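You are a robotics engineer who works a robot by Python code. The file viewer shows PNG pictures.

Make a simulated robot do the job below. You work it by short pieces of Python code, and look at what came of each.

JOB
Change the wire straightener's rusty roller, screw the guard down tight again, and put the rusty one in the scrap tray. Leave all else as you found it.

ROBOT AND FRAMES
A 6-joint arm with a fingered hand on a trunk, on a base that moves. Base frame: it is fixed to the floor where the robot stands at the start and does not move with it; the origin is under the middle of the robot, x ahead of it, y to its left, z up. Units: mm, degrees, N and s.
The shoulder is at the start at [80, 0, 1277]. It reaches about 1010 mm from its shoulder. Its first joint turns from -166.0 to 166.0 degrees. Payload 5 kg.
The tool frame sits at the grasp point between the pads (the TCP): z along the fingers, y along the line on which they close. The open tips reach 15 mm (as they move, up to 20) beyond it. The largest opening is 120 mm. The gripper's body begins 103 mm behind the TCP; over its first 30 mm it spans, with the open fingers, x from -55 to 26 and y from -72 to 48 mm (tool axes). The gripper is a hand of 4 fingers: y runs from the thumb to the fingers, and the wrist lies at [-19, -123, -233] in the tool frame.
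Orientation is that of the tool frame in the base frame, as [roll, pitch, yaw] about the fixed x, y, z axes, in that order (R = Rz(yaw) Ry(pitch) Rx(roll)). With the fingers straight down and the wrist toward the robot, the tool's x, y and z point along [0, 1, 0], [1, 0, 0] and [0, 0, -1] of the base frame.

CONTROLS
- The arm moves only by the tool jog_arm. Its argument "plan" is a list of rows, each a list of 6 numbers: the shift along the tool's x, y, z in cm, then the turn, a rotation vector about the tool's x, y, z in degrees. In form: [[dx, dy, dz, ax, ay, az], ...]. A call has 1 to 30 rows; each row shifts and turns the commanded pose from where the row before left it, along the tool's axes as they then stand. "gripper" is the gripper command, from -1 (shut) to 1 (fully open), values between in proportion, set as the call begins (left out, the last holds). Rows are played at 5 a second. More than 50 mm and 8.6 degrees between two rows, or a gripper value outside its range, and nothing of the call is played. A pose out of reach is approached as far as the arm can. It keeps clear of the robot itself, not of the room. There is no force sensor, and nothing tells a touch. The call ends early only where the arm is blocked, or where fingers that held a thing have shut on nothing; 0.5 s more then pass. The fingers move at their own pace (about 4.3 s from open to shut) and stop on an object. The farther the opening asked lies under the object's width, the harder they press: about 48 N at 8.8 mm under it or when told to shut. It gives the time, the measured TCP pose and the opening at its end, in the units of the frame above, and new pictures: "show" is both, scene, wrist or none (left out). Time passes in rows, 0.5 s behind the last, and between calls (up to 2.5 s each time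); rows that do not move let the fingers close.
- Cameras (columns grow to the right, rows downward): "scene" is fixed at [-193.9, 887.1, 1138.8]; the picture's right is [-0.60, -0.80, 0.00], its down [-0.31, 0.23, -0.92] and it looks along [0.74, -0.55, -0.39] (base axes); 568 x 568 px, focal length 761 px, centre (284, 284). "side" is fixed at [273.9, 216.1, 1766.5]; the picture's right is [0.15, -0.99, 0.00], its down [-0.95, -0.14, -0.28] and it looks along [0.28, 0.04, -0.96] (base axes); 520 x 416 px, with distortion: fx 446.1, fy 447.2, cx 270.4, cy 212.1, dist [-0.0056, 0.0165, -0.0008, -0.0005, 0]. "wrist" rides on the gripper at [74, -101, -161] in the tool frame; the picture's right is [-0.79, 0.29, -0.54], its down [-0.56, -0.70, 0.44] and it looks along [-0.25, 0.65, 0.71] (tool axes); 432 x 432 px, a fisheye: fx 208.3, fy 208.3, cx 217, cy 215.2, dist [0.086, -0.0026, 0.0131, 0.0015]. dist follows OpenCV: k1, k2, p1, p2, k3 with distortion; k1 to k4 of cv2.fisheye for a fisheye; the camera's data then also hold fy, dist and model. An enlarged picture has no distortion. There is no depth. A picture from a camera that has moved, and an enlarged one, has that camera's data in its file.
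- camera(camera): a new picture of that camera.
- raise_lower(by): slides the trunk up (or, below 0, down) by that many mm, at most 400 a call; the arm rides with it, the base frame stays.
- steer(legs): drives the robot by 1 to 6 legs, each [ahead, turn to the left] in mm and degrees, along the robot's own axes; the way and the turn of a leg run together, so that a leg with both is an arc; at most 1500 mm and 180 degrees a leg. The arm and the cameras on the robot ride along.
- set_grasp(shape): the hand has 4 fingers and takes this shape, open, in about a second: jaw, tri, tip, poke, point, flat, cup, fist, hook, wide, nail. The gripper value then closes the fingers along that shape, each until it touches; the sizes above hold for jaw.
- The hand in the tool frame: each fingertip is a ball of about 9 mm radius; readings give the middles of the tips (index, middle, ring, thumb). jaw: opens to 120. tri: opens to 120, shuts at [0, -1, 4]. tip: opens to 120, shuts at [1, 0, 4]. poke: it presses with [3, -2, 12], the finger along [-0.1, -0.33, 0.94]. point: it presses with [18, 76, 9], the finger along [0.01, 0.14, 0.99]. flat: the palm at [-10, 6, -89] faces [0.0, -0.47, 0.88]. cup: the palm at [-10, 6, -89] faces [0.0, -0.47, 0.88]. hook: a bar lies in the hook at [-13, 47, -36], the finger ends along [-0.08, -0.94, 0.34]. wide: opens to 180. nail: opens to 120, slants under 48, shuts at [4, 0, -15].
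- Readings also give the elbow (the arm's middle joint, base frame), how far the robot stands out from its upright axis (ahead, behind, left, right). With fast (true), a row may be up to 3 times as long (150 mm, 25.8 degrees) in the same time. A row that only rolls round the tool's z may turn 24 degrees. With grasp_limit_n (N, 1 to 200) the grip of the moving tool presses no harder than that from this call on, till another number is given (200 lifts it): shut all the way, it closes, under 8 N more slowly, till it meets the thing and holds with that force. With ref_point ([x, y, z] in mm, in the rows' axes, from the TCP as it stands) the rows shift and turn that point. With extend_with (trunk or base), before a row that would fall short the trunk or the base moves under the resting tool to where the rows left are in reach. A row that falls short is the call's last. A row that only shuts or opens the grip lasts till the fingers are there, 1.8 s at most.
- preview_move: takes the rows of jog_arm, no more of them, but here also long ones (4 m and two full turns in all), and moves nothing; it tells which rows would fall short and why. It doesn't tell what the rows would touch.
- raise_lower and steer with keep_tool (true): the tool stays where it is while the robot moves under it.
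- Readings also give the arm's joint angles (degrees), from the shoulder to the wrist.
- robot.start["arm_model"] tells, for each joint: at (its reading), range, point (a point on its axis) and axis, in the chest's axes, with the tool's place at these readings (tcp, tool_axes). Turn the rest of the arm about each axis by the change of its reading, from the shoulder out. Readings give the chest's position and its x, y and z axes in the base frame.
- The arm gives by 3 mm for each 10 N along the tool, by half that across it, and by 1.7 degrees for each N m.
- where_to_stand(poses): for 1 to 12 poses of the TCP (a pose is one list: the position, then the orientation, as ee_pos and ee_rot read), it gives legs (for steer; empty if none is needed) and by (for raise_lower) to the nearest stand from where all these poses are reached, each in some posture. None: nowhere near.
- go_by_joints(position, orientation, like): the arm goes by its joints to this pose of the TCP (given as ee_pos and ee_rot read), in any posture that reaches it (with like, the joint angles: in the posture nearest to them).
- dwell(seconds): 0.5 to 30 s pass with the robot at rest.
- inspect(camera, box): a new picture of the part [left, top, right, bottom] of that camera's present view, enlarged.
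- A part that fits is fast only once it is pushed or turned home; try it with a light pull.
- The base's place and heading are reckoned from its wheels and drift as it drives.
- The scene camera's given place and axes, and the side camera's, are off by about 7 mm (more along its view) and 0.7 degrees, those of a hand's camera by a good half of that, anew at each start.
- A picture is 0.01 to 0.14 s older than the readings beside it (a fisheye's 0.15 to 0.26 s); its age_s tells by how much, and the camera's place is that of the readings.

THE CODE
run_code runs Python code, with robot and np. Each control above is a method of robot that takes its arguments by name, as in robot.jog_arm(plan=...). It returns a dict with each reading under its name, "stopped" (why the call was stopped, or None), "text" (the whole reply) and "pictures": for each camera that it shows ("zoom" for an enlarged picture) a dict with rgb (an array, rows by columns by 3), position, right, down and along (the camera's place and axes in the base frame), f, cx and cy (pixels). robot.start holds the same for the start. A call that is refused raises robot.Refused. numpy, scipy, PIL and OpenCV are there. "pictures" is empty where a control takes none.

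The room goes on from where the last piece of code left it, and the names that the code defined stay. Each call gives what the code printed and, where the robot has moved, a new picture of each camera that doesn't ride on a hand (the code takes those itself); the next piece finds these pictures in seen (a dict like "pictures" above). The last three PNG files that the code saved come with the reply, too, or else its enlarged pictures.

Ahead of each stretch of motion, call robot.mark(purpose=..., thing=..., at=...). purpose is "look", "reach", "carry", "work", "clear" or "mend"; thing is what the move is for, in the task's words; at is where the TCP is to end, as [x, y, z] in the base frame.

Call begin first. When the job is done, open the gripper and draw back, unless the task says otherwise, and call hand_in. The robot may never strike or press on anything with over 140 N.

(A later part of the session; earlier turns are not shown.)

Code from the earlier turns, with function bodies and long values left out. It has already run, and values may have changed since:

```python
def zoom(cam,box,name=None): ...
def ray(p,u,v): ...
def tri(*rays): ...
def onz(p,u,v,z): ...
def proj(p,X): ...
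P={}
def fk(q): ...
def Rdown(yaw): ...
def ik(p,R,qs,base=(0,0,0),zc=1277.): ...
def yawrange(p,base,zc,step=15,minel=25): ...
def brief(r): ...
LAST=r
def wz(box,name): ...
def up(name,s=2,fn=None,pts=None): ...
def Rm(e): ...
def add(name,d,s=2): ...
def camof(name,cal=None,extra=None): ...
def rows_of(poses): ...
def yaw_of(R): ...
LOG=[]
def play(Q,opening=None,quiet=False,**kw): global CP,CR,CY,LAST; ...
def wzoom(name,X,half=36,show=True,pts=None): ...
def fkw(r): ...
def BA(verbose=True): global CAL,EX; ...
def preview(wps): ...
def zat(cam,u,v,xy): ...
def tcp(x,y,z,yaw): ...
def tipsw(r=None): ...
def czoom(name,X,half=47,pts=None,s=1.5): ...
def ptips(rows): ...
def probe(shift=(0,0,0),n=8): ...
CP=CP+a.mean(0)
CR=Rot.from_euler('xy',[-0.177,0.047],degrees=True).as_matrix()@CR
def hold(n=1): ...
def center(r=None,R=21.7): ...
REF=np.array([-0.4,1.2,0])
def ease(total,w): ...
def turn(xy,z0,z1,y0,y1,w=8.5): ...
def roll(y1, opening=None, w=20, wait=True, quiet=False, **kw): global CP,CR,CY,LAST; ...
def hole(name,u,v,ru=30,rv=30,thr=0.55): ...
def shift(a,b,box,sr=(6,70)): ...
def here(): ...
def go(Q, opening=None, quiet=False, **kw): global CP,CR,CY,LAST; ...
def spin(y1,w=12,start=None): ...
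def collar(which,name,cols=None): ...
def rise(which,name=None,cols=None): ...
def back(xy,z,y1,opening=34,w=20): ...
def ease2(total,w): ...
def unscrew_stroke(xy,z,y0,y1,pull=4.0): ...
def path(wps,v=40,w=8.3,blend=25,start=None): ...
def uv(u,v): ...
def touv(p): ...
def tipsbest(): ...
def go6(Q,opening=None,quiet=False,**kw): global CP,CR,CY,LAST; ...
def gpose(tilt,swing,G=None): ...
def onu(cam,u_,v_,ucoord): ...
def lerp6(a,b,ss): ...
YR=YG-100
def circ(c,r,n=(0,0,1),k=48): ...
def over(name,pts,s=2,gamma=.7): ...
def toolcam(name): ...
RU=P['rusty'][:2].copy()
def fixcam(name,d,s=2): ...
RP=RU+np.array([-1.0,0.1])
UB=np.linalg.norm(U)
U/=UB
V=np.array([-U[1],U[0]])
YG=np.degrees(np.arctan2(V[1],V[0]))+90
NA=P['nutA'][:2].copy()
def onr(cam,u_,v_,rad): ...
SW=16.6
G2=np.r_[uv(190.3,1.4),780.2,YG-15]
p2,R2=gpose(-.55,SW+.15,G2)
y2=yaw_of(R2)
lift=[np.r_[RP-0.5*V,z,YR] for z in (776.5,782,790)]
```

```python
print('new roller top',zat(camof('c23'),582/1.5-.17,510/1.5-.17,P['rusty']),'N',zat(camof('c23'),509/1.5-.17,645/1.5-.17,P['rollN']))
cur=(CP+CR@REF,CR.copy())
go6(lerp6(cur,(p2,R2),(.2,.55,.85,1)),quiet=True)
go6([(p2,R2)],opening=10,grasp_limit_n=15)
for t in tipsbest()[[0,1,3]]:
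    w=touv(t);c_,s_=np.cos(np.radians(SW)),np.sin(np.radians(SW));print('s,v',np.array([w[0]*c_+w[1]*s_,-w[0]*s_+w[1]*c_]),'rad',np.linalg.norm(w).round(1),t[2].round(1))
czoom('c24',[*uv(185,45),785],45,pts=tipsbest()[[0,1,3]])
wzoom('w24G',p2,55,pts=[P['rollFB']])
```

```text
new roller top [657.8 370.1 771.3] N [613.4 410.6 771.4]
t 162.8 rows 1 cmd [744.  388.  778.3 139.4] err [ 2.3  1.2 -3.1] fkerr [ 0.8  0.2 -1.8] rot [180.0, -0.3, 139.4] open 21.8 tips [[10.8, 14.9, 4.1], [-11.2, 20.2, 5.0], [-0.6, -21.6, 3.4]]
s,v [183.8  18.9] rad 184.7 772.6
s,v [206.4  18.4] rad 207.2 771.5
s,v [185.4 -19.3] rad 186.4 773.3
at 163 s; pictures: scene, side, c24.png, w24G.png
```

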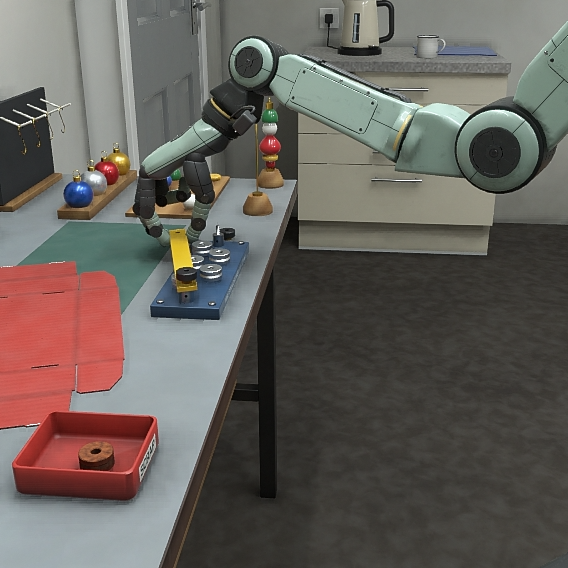

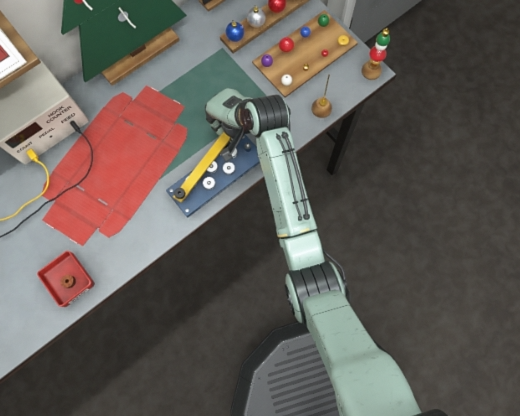

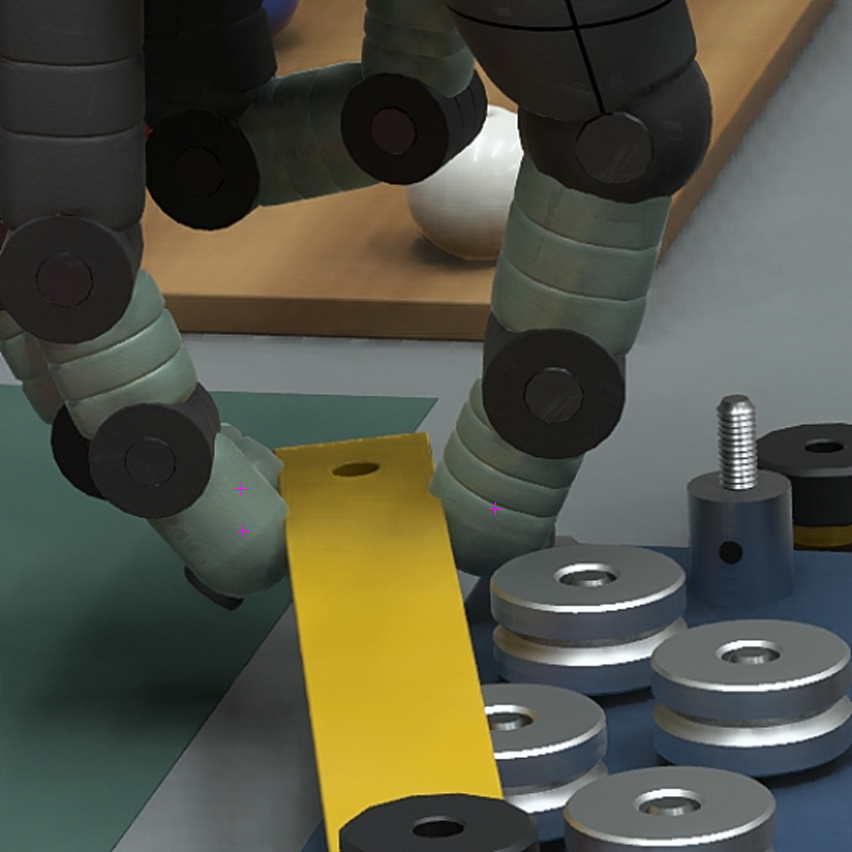

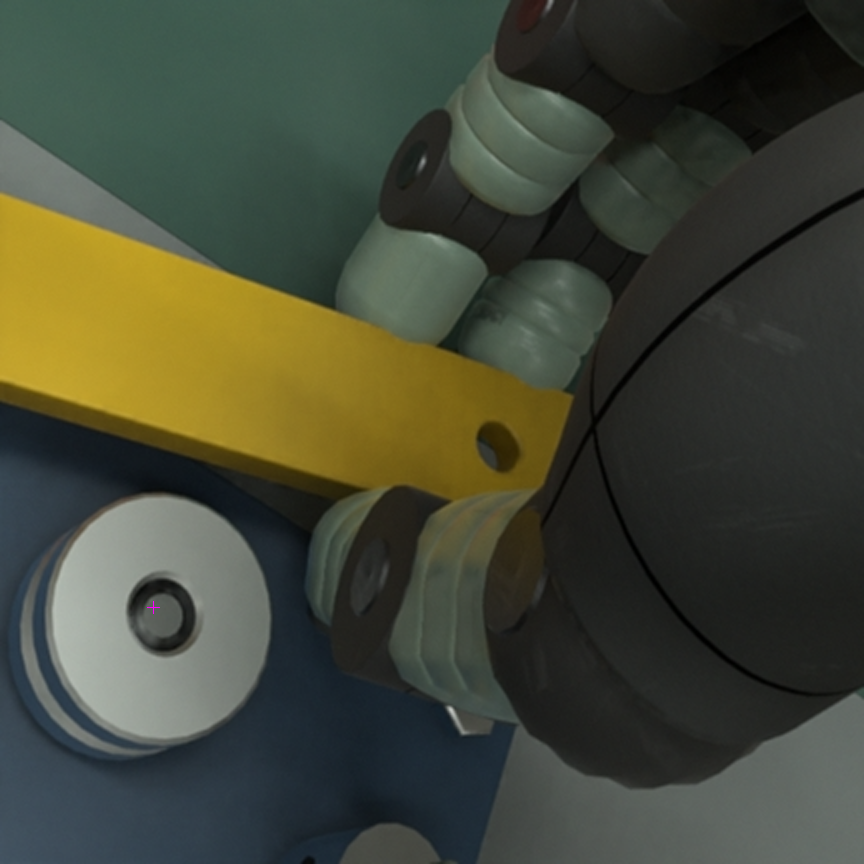

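```python
G2i=G2.copy();G2i[:2]-=1.2*U
robot.mark(purpose="work",thing="guard (swing back onto the stud)",at=[*map(float,gpose(0,.15,G2)[0])])
go6([gpose(t,s,g) for t,s,g in [(0.2,SW+.15,G2),(1.6,SW+.1,G2),(3.1,SW-.5,G2i),(4.1,14.3,G2i),(4.45,11.6,G2i),(4.5,8.7,G2i),(4.5,6,G2i),(4.5,3.6,G2i),(4.5,1.7,G2i),(4.45,.6,G2i),(4.4,.15,G2)]])
zoom("scene",[190,200,245,255],'c25');up('c25',1.5,pts=proj(camof('c25'),[np.r_[P['nutB'][:2],z] for z in(792,794,796)]))
wzoom('w25G',[*uv(190,-8),780],62,pts=[P['boltBn'],P['plBn'],P['rusty']])
```

```text
t 165.5 rows 11 cmd [712.7 343.  795.4 122.7] err [ 1.4  0.8 -0.7] fkerr [ 0.7  0.3 -0.8] rot [178.8, 4.3, 122.8] open 21.6 tips [[10.8, 14.9, 4.1], [-10.9, 19.9, 5.1], [-0.6, -21.6, 3.4]]
at 166 s; pictures: scene, side, c25.png, w25G.png
```

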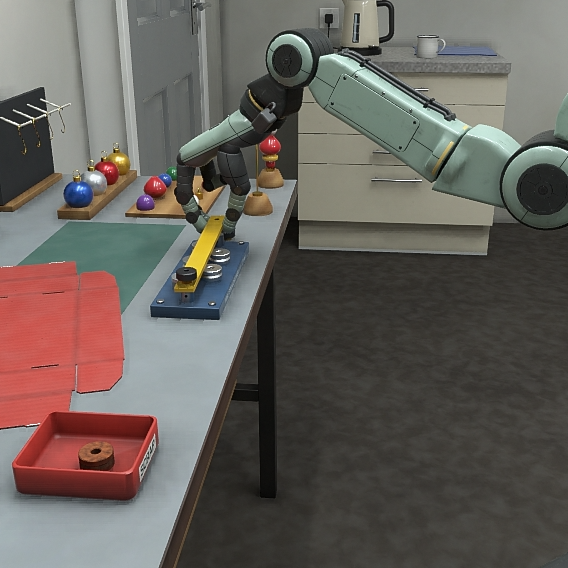

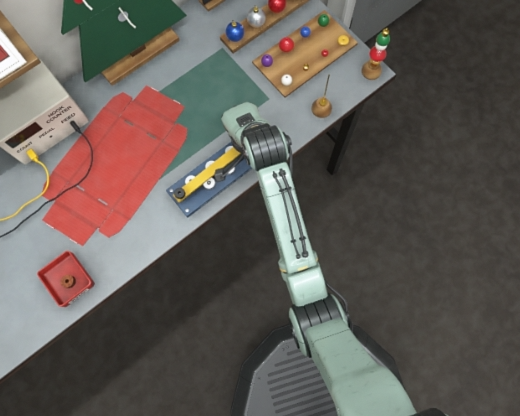

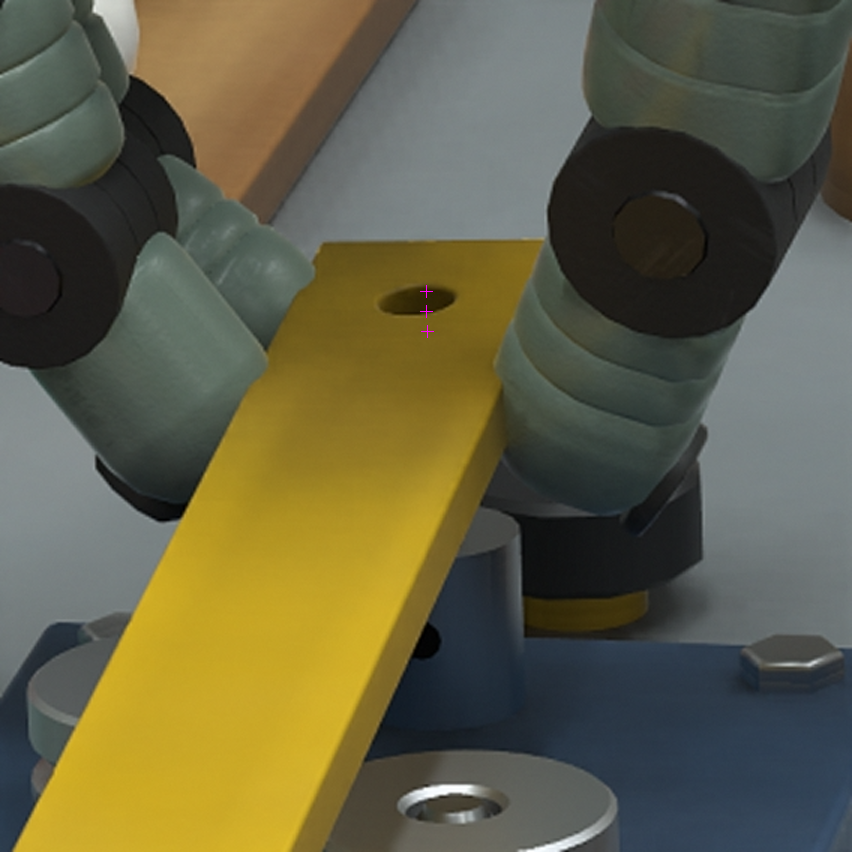

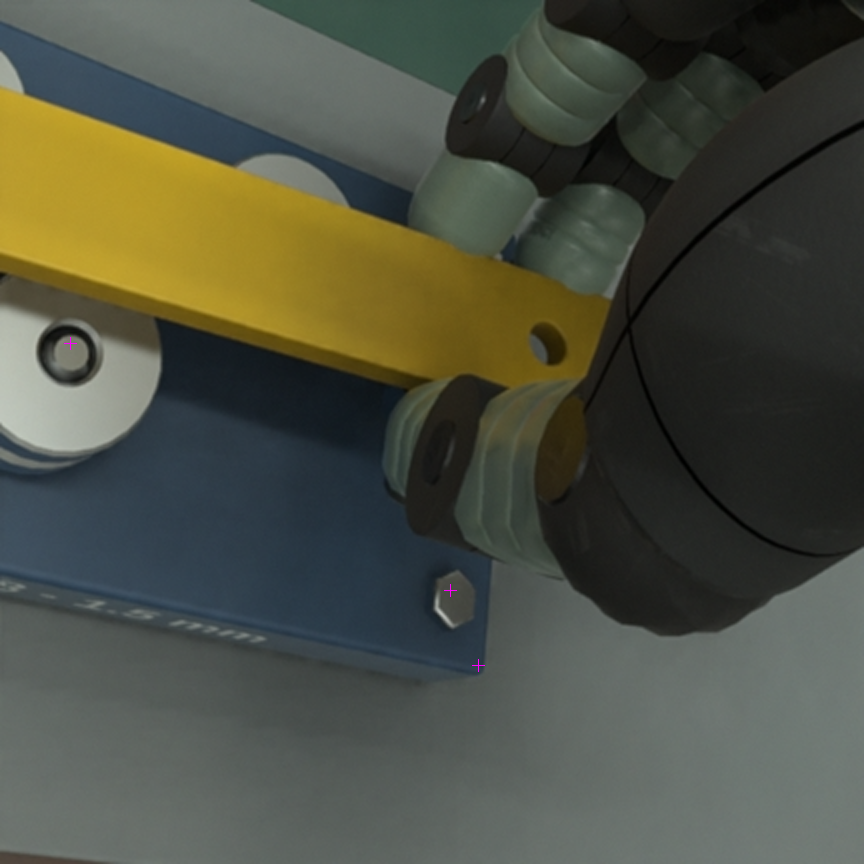

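```python
go6([gpose(t,s,G2) for t,s in [(4.2,-.05),(3.8,-.05),(3.3,-.05),(2.7,-.05),(2.0,-.05)]])
zoom("scene",[190,200,245,255],'c26');up('c26',1.5)
```

```text
t 167.2 rows 5 cmd [712.8 342.  787.1 122.6] err [ 1.5  1.3 -1.7] fkerr [ 1.5  0.4 -1.3] rot [179.7, 2.2, 122.8] open 21.6 tips [[10.8, 14.9, 4.1], [-10.9, 19.9, 5.1], [-0.6, -21.6, 3.4]]
at 167 s; pictures: scene, side, c26.png
```

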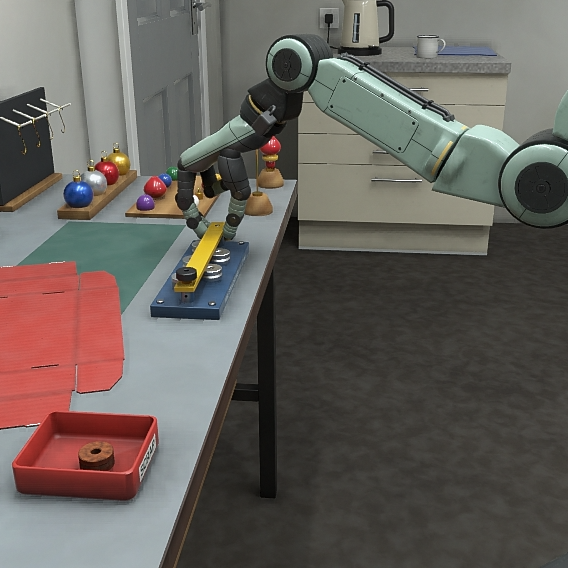

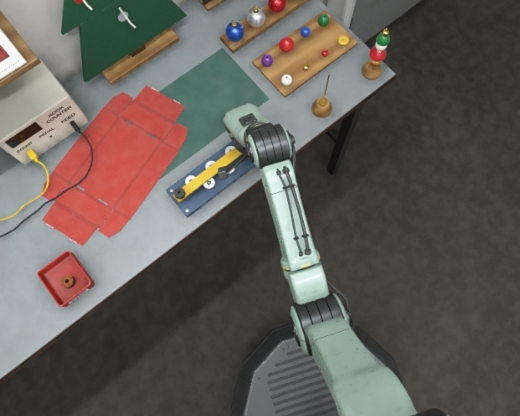

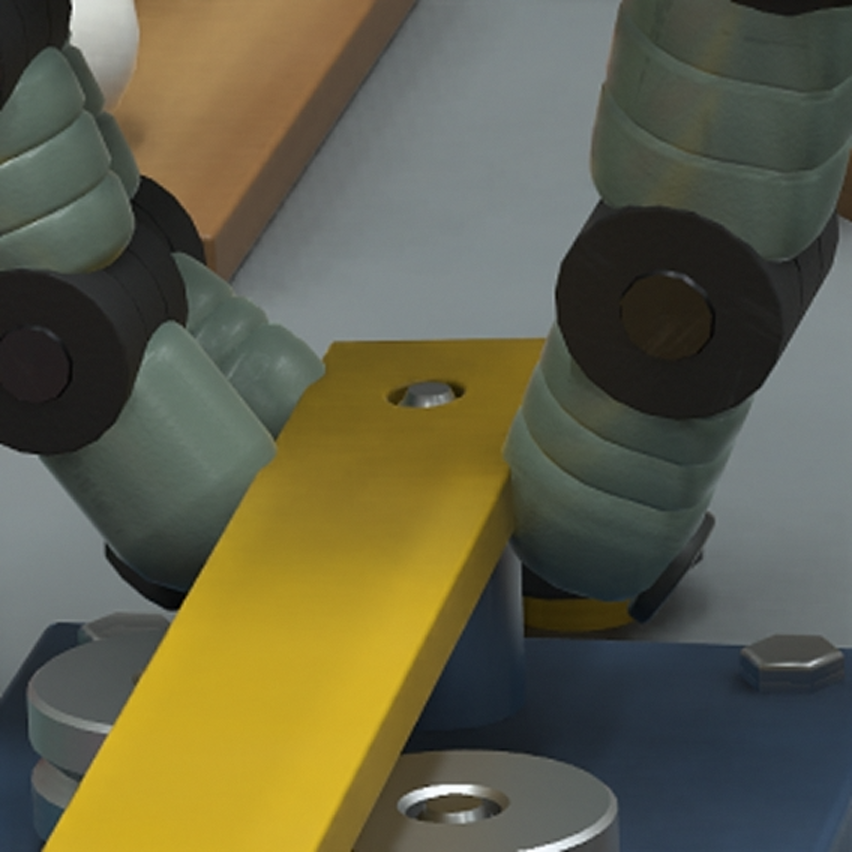

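```python
PK,e=tri(ray(camof('s10P'),504.5/2-.25,398/2-.25),ray(camof('c23'),648/1.5-.17,324/1.5-.17),ray(camof('w23R'),826/2-.25,660.5/2-.25));print(PK,e)
go6([gpose(t,-.05,G2) for t in (1.2,.4,-.1)])
robot.mark(purpose="clear",thing="guard",at=[*map(float,G2[:2]),815.])
go6([gpose(-.1,-.05,G2)],opening=34,quiet=True)
robot.mark(purpose="reach",thing="guard's right thumb nut",at=[*map(float,PK[:2]),757.])
h=here()
go(path([[*h[:2],818,h[3]+6],[*PK[:2],816,170],[*PK[:2],757.0,180]],v=25,blend=15),opening=38)
czoom('c27',[*uv(230,0),770],47,pts=[PK])
wzoom('w27P',PK,48,pts=[PK])
```

```text
[773.9 285.6 753.9] [0.83, 0.73, 1.47]
t 168.1 rows 3 cmd [713.1 341.7 779.9 122.6] err [ 1.4  1.2 -0.6] fkerr [ 0.1 -0.1 -1.3] rot [179.9, 0.0, 122.9] open 21.6 tips [[10.8, 14.9, 4.1], [-10.9, 19.9, 5.1], [-0.6, -21.6, 3.4]]
t 172.6 rows 13 cmd [773.9 285.6 757.  180. ] err [ 0.4 -0.7 -2.1] fkerr [ 0.5 -0.7 -1.3] rot [180.0, -0.1, -179.9] open 38.5 tips [[10.9, 28.0, 4.3], [-10.2, 27.8, 4.0], [0.3, -29.2, 2.9]]
at 173 s; pictures: scene, side, c27.png, w27P.png
```

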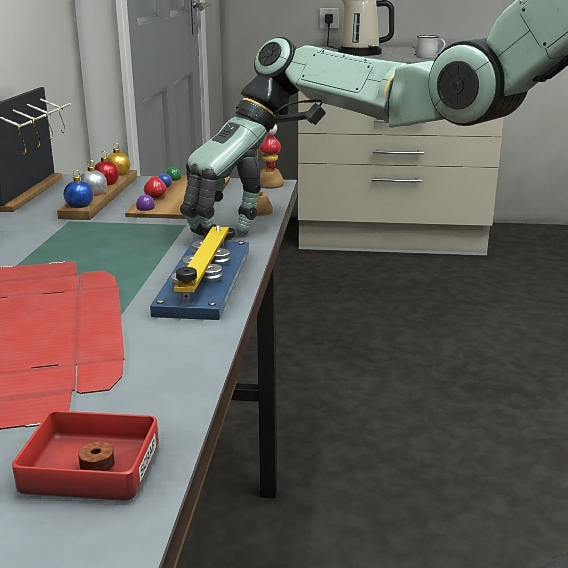

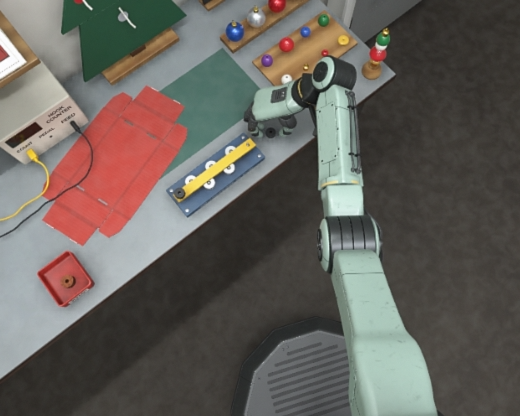

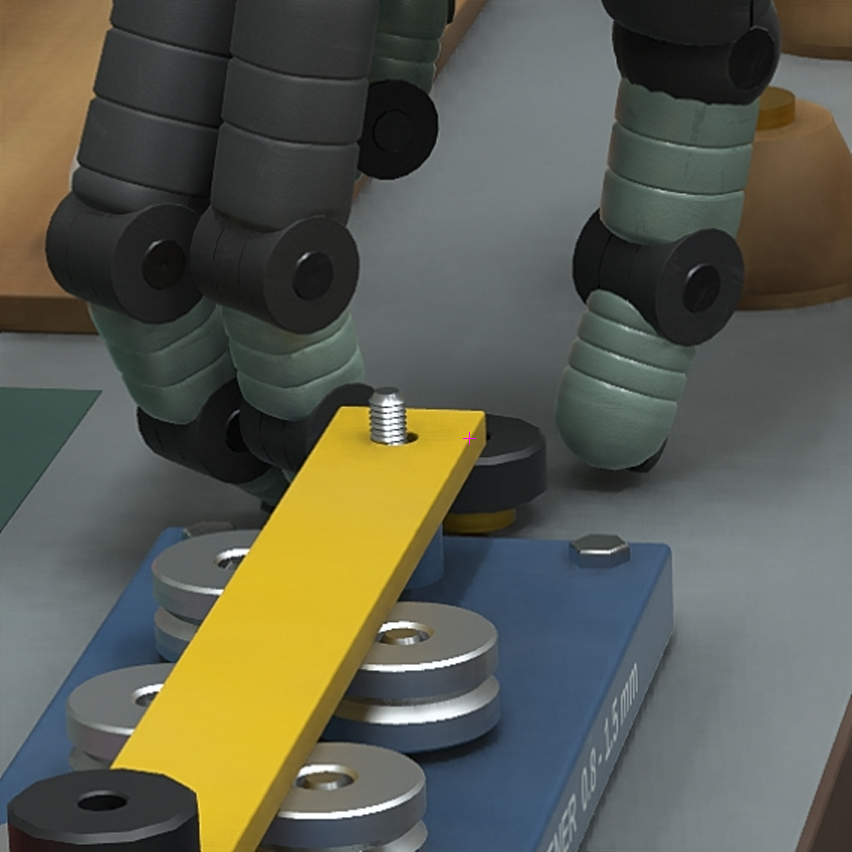

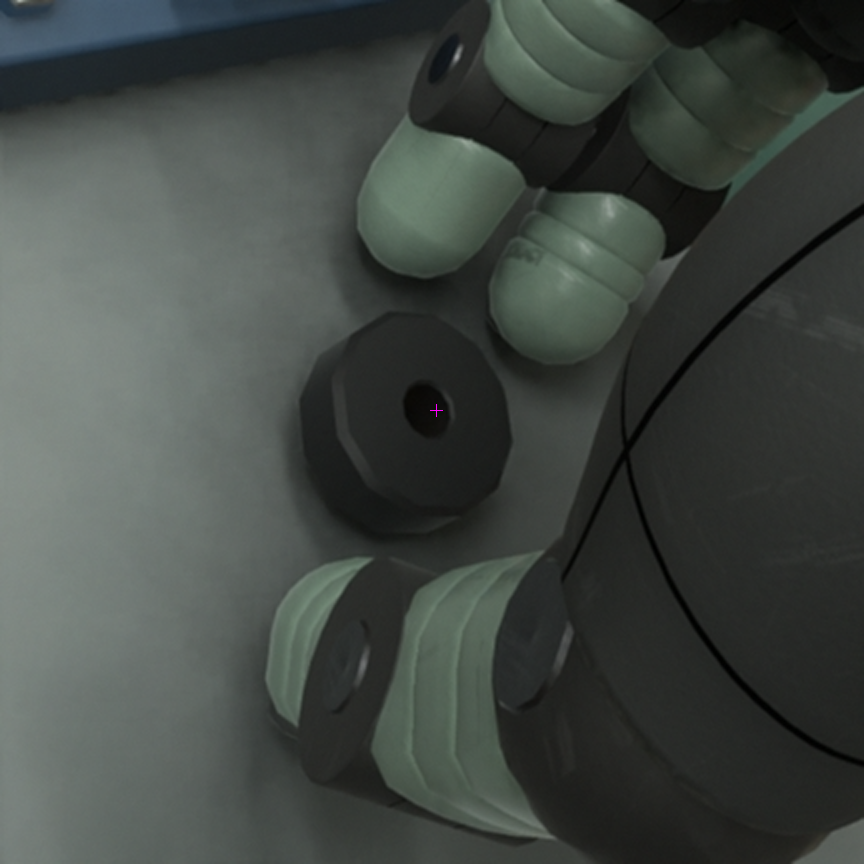

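```python
go([here()],opening=6,grasp_limit_n=20);print(center())
assert LAST['opening']>11
NB=P['nutB'][:2].copy()
robot.mark(purpose="carry",thing="guard's right thumb nut (onto its stud)",at=[*map(float,NB),799.])
go(path([[*PK[:2],820,198],[*NB,820,220],[*NB,806,222]],v=22,blend=14));print(center())
zoom("scene",[190,200,245,255],'c28');up('c28',1.5,pts=proj(camof('c28'),[np.r_[NB,z] for z in(786.2,789,804)]))
wzoom('w28B',[*uv(185,-12),785],70,pts=[P['boltBn'],P['plBn'],P['rusty'],[*NB,804]])
```

```text
t 174.1 rows 1 cmd [773.9 285.6 757.  180. ] err [ 0.3 -0.7 -2. ] fkerr [ 0.5 -0.6 -1.2] rot [180.0, -0.1, 180.0] open 16.2 tips [[12.3, 17.5, 5.5], [-11.1, 15.9, 4.0], [-0.2, -17.8, 3.2]]
(array([1.6, 1.4]), np.float64(19.3), array([772.1, 285.1, 750.8]))
t 176.7 rows 11 cmd [719.8 334.  806.  222. ] err [ 0.4 -0.5 -0.9] fkerr [ 0.5 -0.9 -1.2] rot [-180.0, 0.0, -138.2] open 15.8 tips [[12.3, 17.5, 5.5], [-11.1, 15.9, 4.0], [-0.2, -17.8, 3.2]]
(array([1.6, 1.4]), np.float64(19.3), array([718.5, 332.3, 800.9]))
at 177 s; pictures: scene, side, c28.png, w28B.png
```

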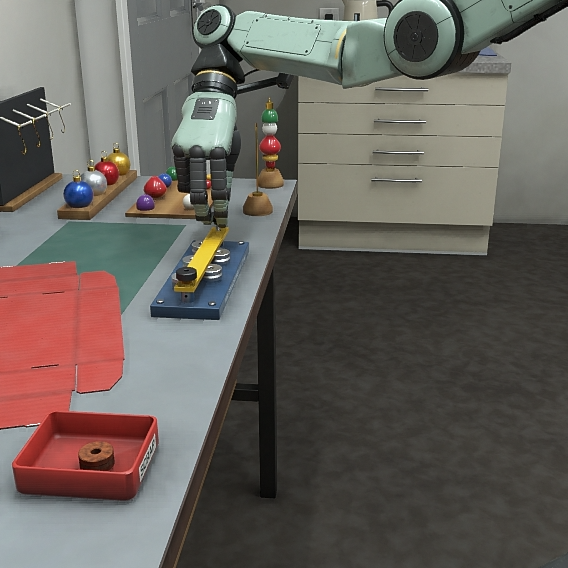

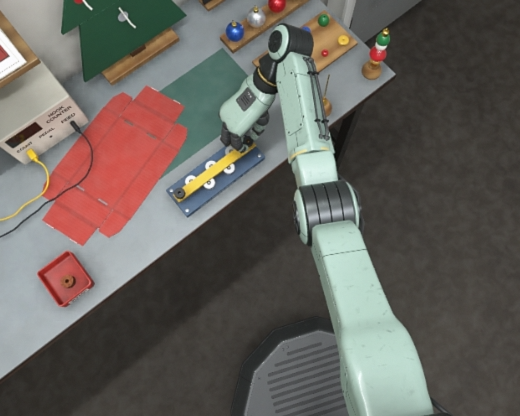

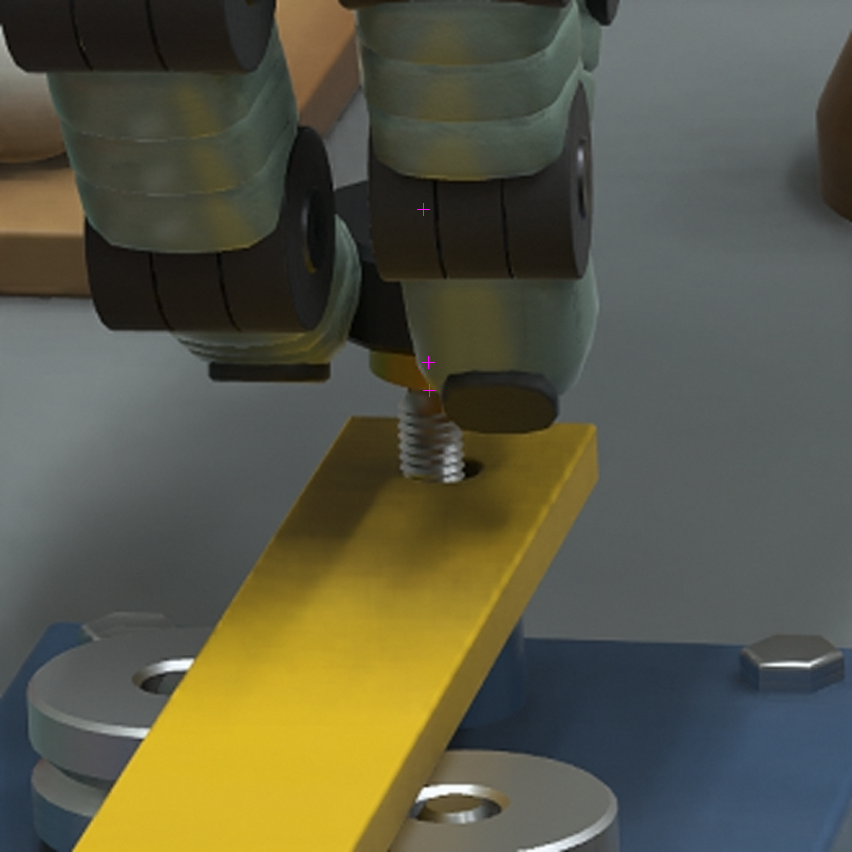

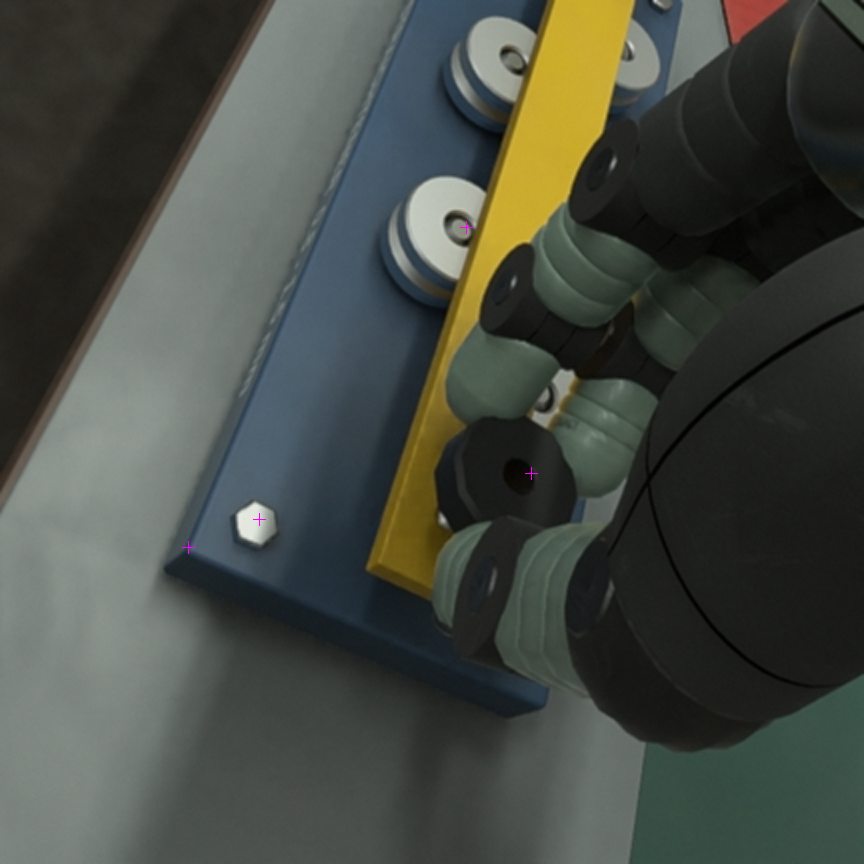

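```python
cw=fixcam('w28B',dict(boltBn=(256,523),rusty=(461,228),rollN=(515,60)))
x,e=tri(ray(cw,519.5/2-.25,475/2-.25),ray(camof('c28'),440.5/1.5-.17,214/1.5-.17))
with np.printoptions(precision=2): print(x,e,'offset',x[:2]-NB,touv(x)-touv(NB))
OFF=x[:2]-NB
wzoom('w28C',x,36,show=False)
xw=onz(camof('w28B'),519.5/2-.25,475/2-.25,x[2])
over('w28C',np.vstack([circ(xw-[0,0,1],12.8),circ(xw-[0,0,9.3],12.8),circ(xw,3.9,k=16)]),2,.5)
over('c28',np.vstack([circ(x-[0,0,1],12.8),circ(x-[0,0,9.3],12.8),circ(x-[0,0,15.2],7.1)]),1.5,.6)
```

```text
fix [-0.3  0.4  0.2 -0.   0.2  0.2] res [-0.5 -0.5  0.1  0.3  0.8  0.3]
[719.12 332.61 803.47] [0.2, 0.2] offset [-0.64 -1.38] [ 0.46 -1.45]
at 177 s; pictures: w28C.png, c28.png
```

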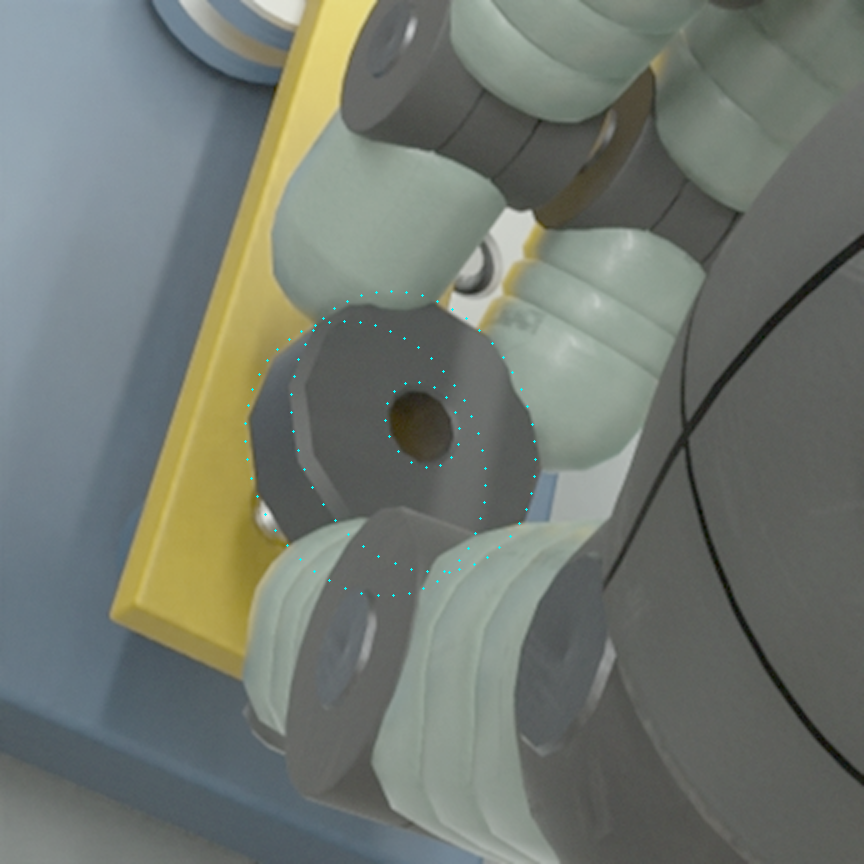

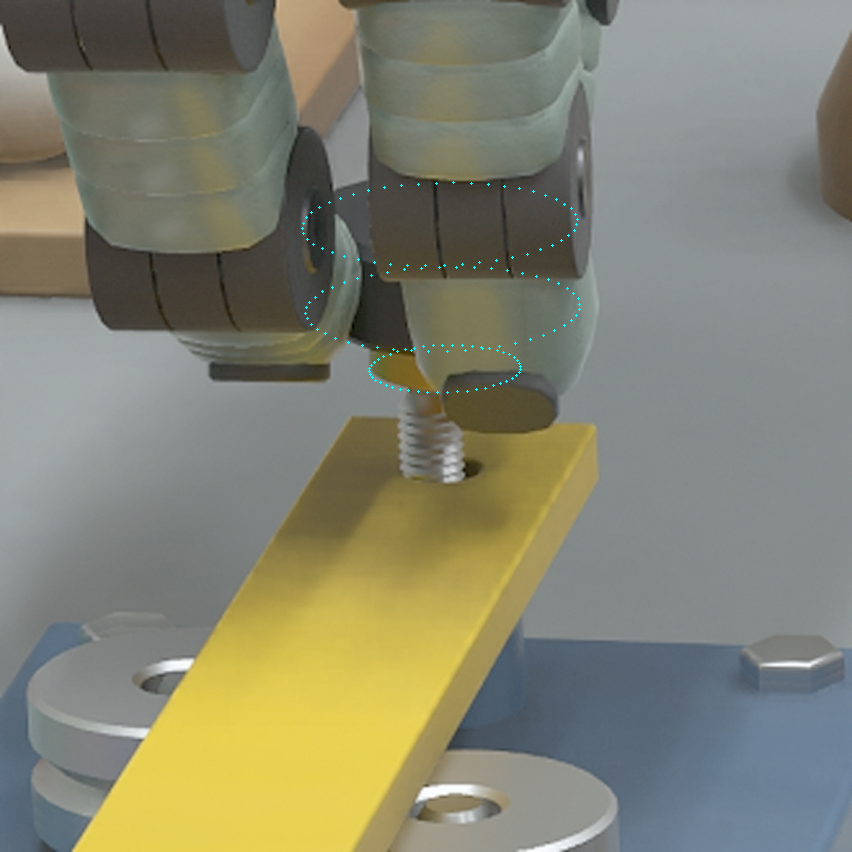

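```python
REF0=REF.copy();REF=np.array([0.9,1.4,0])
tg=NB+[-0.3,0.45]
go([np.r_[tg,z,222] for z in (805.5,804.5,803,801.3,799.7,798.3)]);print(center())
print('rise',rise('B'));up('c_tmp',1.5)
```

```text
t 178.2 rows 6 cmd [719.5 334.4 798.3 222. ] err [ 0.5  0.7 -0.3] fkerr [-0.   0.2  0.3] rot [179.9, -0.1, -138.2] open 15.7 tips [[12.3, 17.5, 5.5], [-11.1, 15.9, 4.0], [-0.2, -17.8, 3.2]]
(array([1.6, 1.4]), np.float64(19.3), array([719.4, 334.7, 793.8]))
rise 2.03
at 178 s; pictures: scene, side, c_tmp.png
```

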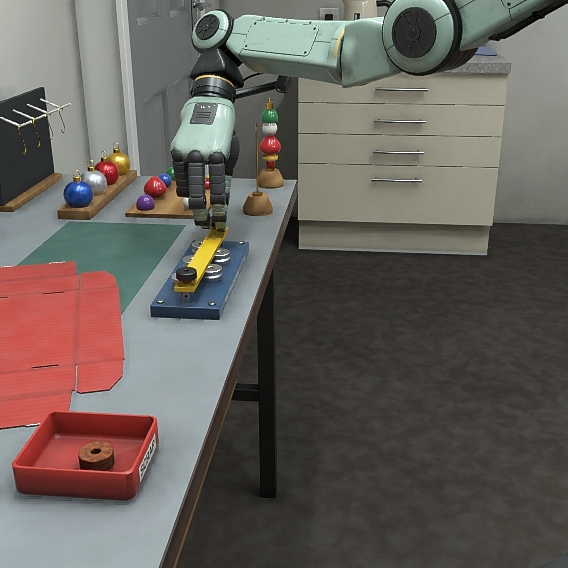

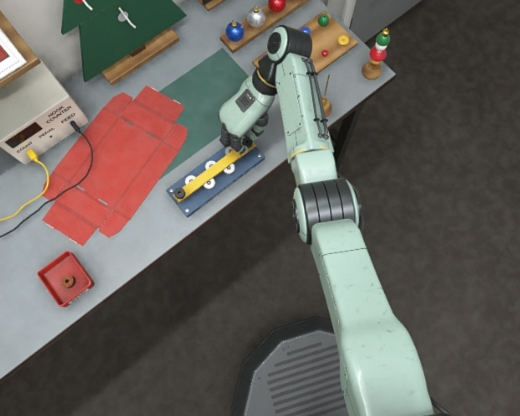

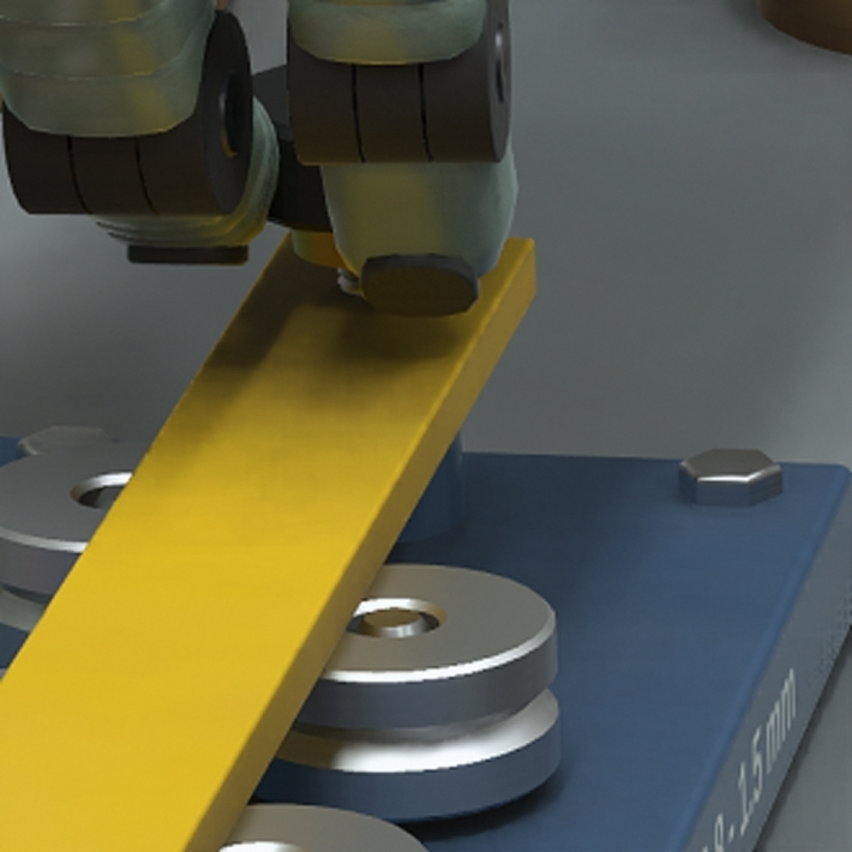

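```python
print('start rise',rise('B','c_tmp',(204,218)))
robot.mark(purpose="work",thing="guard's right thumb nut (screw down)",at=[*map(float,NB),795.])
s0=np.r_[NB,798.0,217]
go([s0]+[np.r_[s0[:3],217+(20-217)*a] for a in ease2(197,10)]);print(center())
CB=(250,280)
hB=rise('B',None,CB);print('rise',hB);up('c_tmp',1.5)
```

```text
start rise 3.9
t 183.0 rows 22 cmd [719.8 334.  798.   20. ] err [-0.9 -0.5 -1.1] fkerr [ 0.1 -1.  -0. ] rot [179.7, -0.4, 20.0] open 15.9 tips [[11.8, 17.0, 4.7], [-12.1, 15.3, 3.7], [-1.0, -19.0, 2.6]]
(array([1. , 0.6]), np.float64(19.68), array([718.6, 334.3, 793.2]))
rise 3.45
at 183 s; pictures: scene, side, c_tmp.png
```

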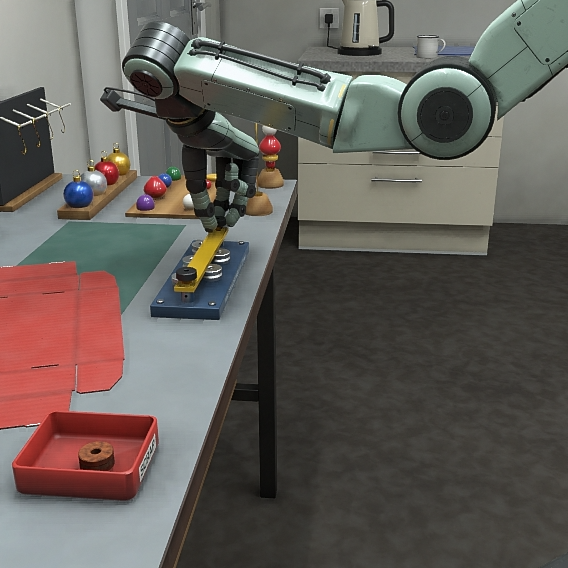

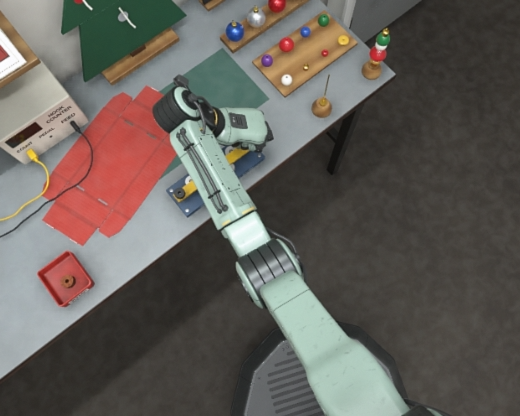

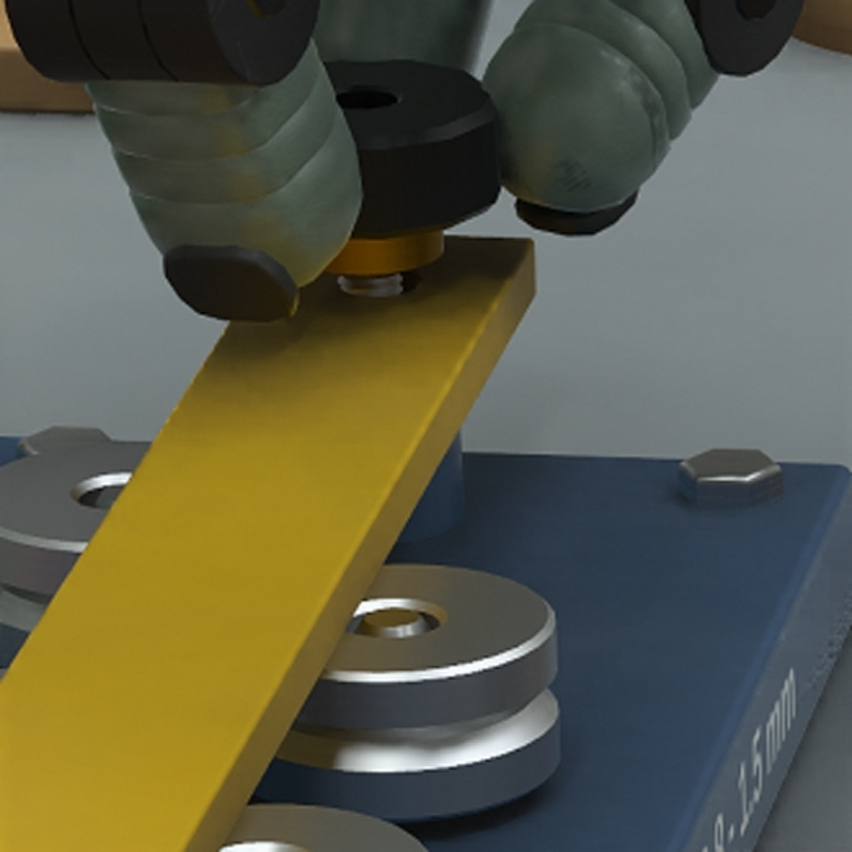

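```python
REF=np.array([-0.2,1.2,0]);NBc=np.array([719.7,334.2])
print(preview([[*NBc,797,228],[*NBc,794,228],[*NBc,797,17]]))
for i in range(5):
    back(NBc,794.2+hB,228)
    go([here()]+spin(18,13),opening=6,grasp_limit_n=22)
    h=rise('B',None,CB);print('rise',h);d=hB-h;hB=h
    if d<0.4 or hB<0.62: break
up('c_tmp',1.5)
```

```text
every row is in reach
fingertips at the last pose, as now bent (base frame): [[737.0, 323.0, 791.0], [714.0, 316.0, 792.0], [688.0, 329.0, 874.0], [714.0, 352.0, 793.0]]
t 192.6 rows 19 cmd [719.7 334.2 797.7  18. ] err [-1.3 -0.8 -2.2] fkerr [-1.4 -0.4 -3.1] rot [179.8, -0.1, 17.8] open 15.7 tips [[11.0, 16.0, 4.7], [-11.8, 16.6, 4.5], [-1.9, -18.6, 2.9]]
rise 2.87
t 201.7 rows 19 cmd [719.7 334.2 797.1  18. ] err [-0.8 -0.  -3.9] fkerr [-0.9  0.5 -2.3] rot [-179.8, -0.6, 18.1] open 19.4 tips [[11.6, 16.8, 3.8], [-12.0, 17.1, 4.2], [-1.7, -17.7, 3.0]]
rise 2.26
t 212.0 rows 19 cmd [719.7 334.2 796.5  18. ] err [-5.1 -2.7 -1.4] fkerr [-4.7 -2.  -0.7] rot [179.6, 0.4, 18.5] open 8.2 tips [[12.0, 17.9, 4.3], [-12.2, 10.1, 2.3], [-11.1, -13.0, 1.6]]
Traceback (most recent call last):
  File "code55", line 7, in <module>
    h=rise('B',None,CB);print('rise',h);d=hB-h;hB=h
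  File "code21", line 12, in rise
    return round(float((collar(which,name,cols)-collar(which,ref,cols))/k),2)
                        ~~~~~~^^^^^^^^^^^^^^^^^
  File "code21", line 7, in collar
    i=np.argmax(pr>45);top=pr[i:i+8].max();lo=pr[max(i-10,0):i].min();h=(top+lo)/2
                                              ~~~~~~~~~~~~~~~~~~~~~^^
ValueError: zero-size array to reduction operation minimum which has no identity
at 212 s; pictures: scene, side, 252_zoom.png, 255_zoom.png, 258_zoom.png
```

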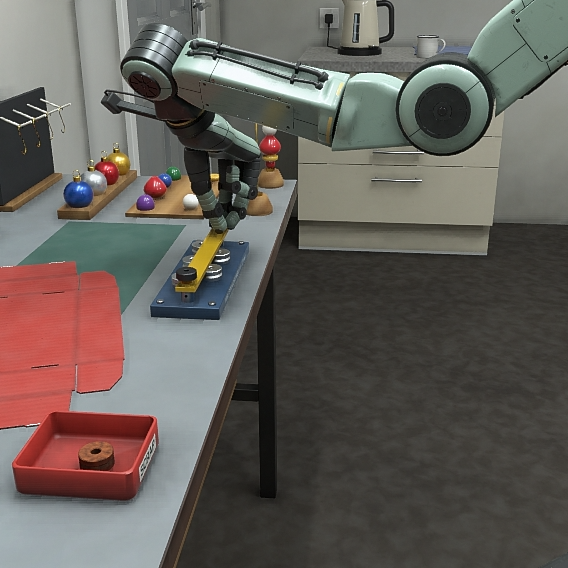

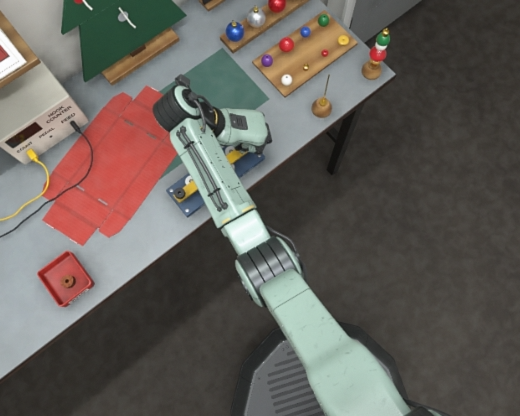

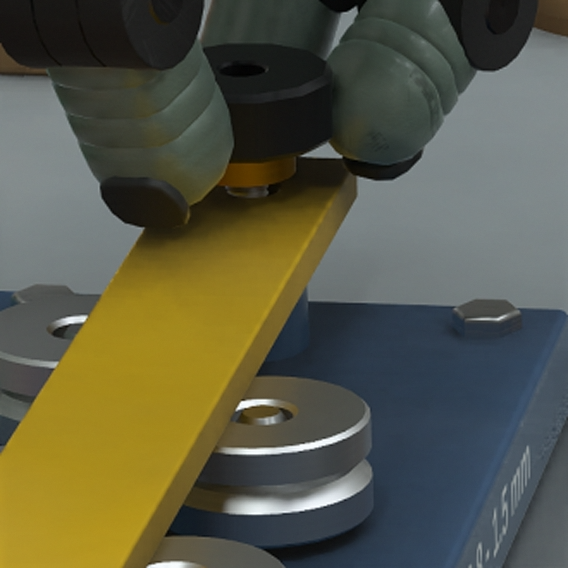

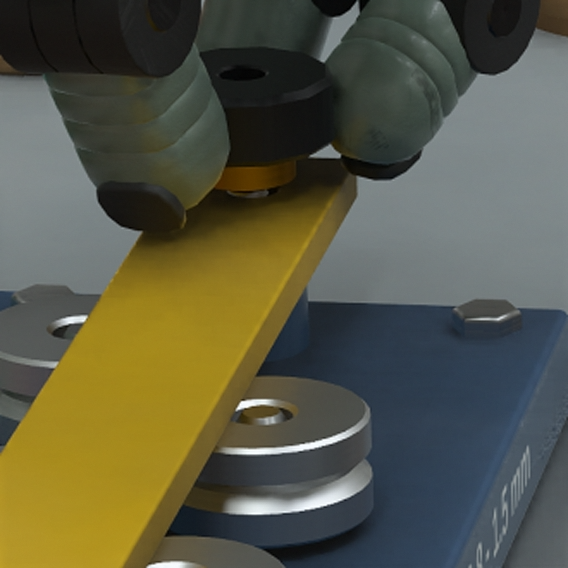

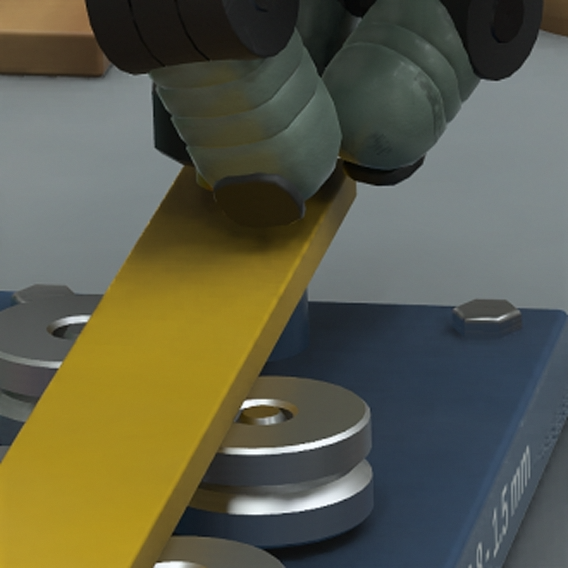

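```python
for cp,cy,r in LOG[-7:]: print(r['time_s'],cy,'err',np.array(r['ee_pos'])-cp,'fk',fkw(r)[0]-cp,r['ee_rot'],r['opening'],r['joint angles'],r['chest position'],[r['fingertips'][i] for i in(0,1,3)])
go([here()],opening=34)
print('rise',rise('B',None,CB));up('c_tmp',1.5)
wzoom('w29B',P['nutB'],48,pts=[P['nutB']+[0,0,1.7]])
```

```text
183.0 20.0 err [-0.9 -0.5 -1.1] fk [ 0.1 -1.  -0. ] [179.7, -0.4, 20.0] 15.9 [-13.6, 39.9, 0.0, 63.3, -38.2, -111.2, 96.8] [88.3, 19.1, 1277.2] [[11.8, 17.0, 4.7], [-12.1, 15.3, 3.7], [-1.0, -19.0, 2.6]]
187.6 228.0 err [ 0.6 -0.3 -2.8] fk [ 0.8  1.  -0.8] [179.8, 0.2, -132.2] 33.6 [7.0, 55.9, 0.0, 31.7, 32.9, -105.6, -116.4] [89.1, 20.3, 1278.5] [[11.8, 25.9, 4.6], [-11.0, 26.5, 5.4], [0.1, -27.8, 3.3]]
192.6 18.0 err [-1.3 -0.8 -2.2] fk [-1.4 -0.4 -3.1] [179.8, -0.1, 17.8] 15.7 [-13.5, 41.0, 0.0, 60.8, -37.7, -111.6, 99.1] [87.9, 19.9, 1276.8] [[11.0, 16.0, 4.7], [-11.8, 16.6, 4.5], [-1.9, -18.6, 2.9]]
196.9 228.0 err [ 0.7 -0.3 -2.5] fk [ 1.  -1.2 -2.1] [180.0, 0.1, -131.6] 34.8 [7.0, 56.1, 0.0, 31.3, 32.7, -105.6, -116.8] [89.2, 19.1, 1277.0] [[12.5, 26.3, 5.3], [-11.4, 26.4, 5.4], [0.5, -27.1, 3.0]]
201.7 18.0 err [-0.8 -0.  -3.9] fk [-0.9  0.5 -2.3] [-179.8, -0.6, 18.1] 19.4 [-13.5, 40.6, 0.0, 61.6, -37.5, -111.3, 99.1] [88.1, 19.9, 1277.3] [[11.6, 16.8, 3.8], [-12.0, 17.1, 4.2], [-1.7, -17.7, 3.0]]
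206.3 228.0 err [13.1 14.6 -2.5] fk [12.7 15.4 -0.5] [-179.6, 2.6, -133.9] 37.9 [6.9, 55.3, 0.0, 33.7, 34.1, -103.3, -115.4] [91.8, 24.1, 1277.9] [[6.0, 29.3, 4.6], [-12.1, 26.1, 4.1], [-0.1, -28.9, 2.8]]
212.0 18.0 err [-5.1 -2.7 -1.4] fk [-4.7 -2.  -0.7] [179.6, 0.4, 18.5] 8.2 [-13.5, 40.5, 0.0, 61.5, -37.8, -112.0, 98.1] [87.6, 20.1, 1278.4] [[12.0, 17.9, 4.3], [-12.2, 10.1, 2.3], [-11.1, -13.0, 1.6]]
t 213.7 rows 1 cmd [719.7 334.2 796.5  18. ] err [ 1.7 -0.4 -0.9] fkerr [ 2.2 -0.9 -0.7] rot [179.8, 0.0, 18.3] open 35.1 tips [[11.3, 25.5, 4.5], [-10.4, 26.4, 5.8], [0.3, -26.9, 3.6]]
rise 1.84
at 214 s; pictures: scene, side, c_tmp.png, w29B.png
```

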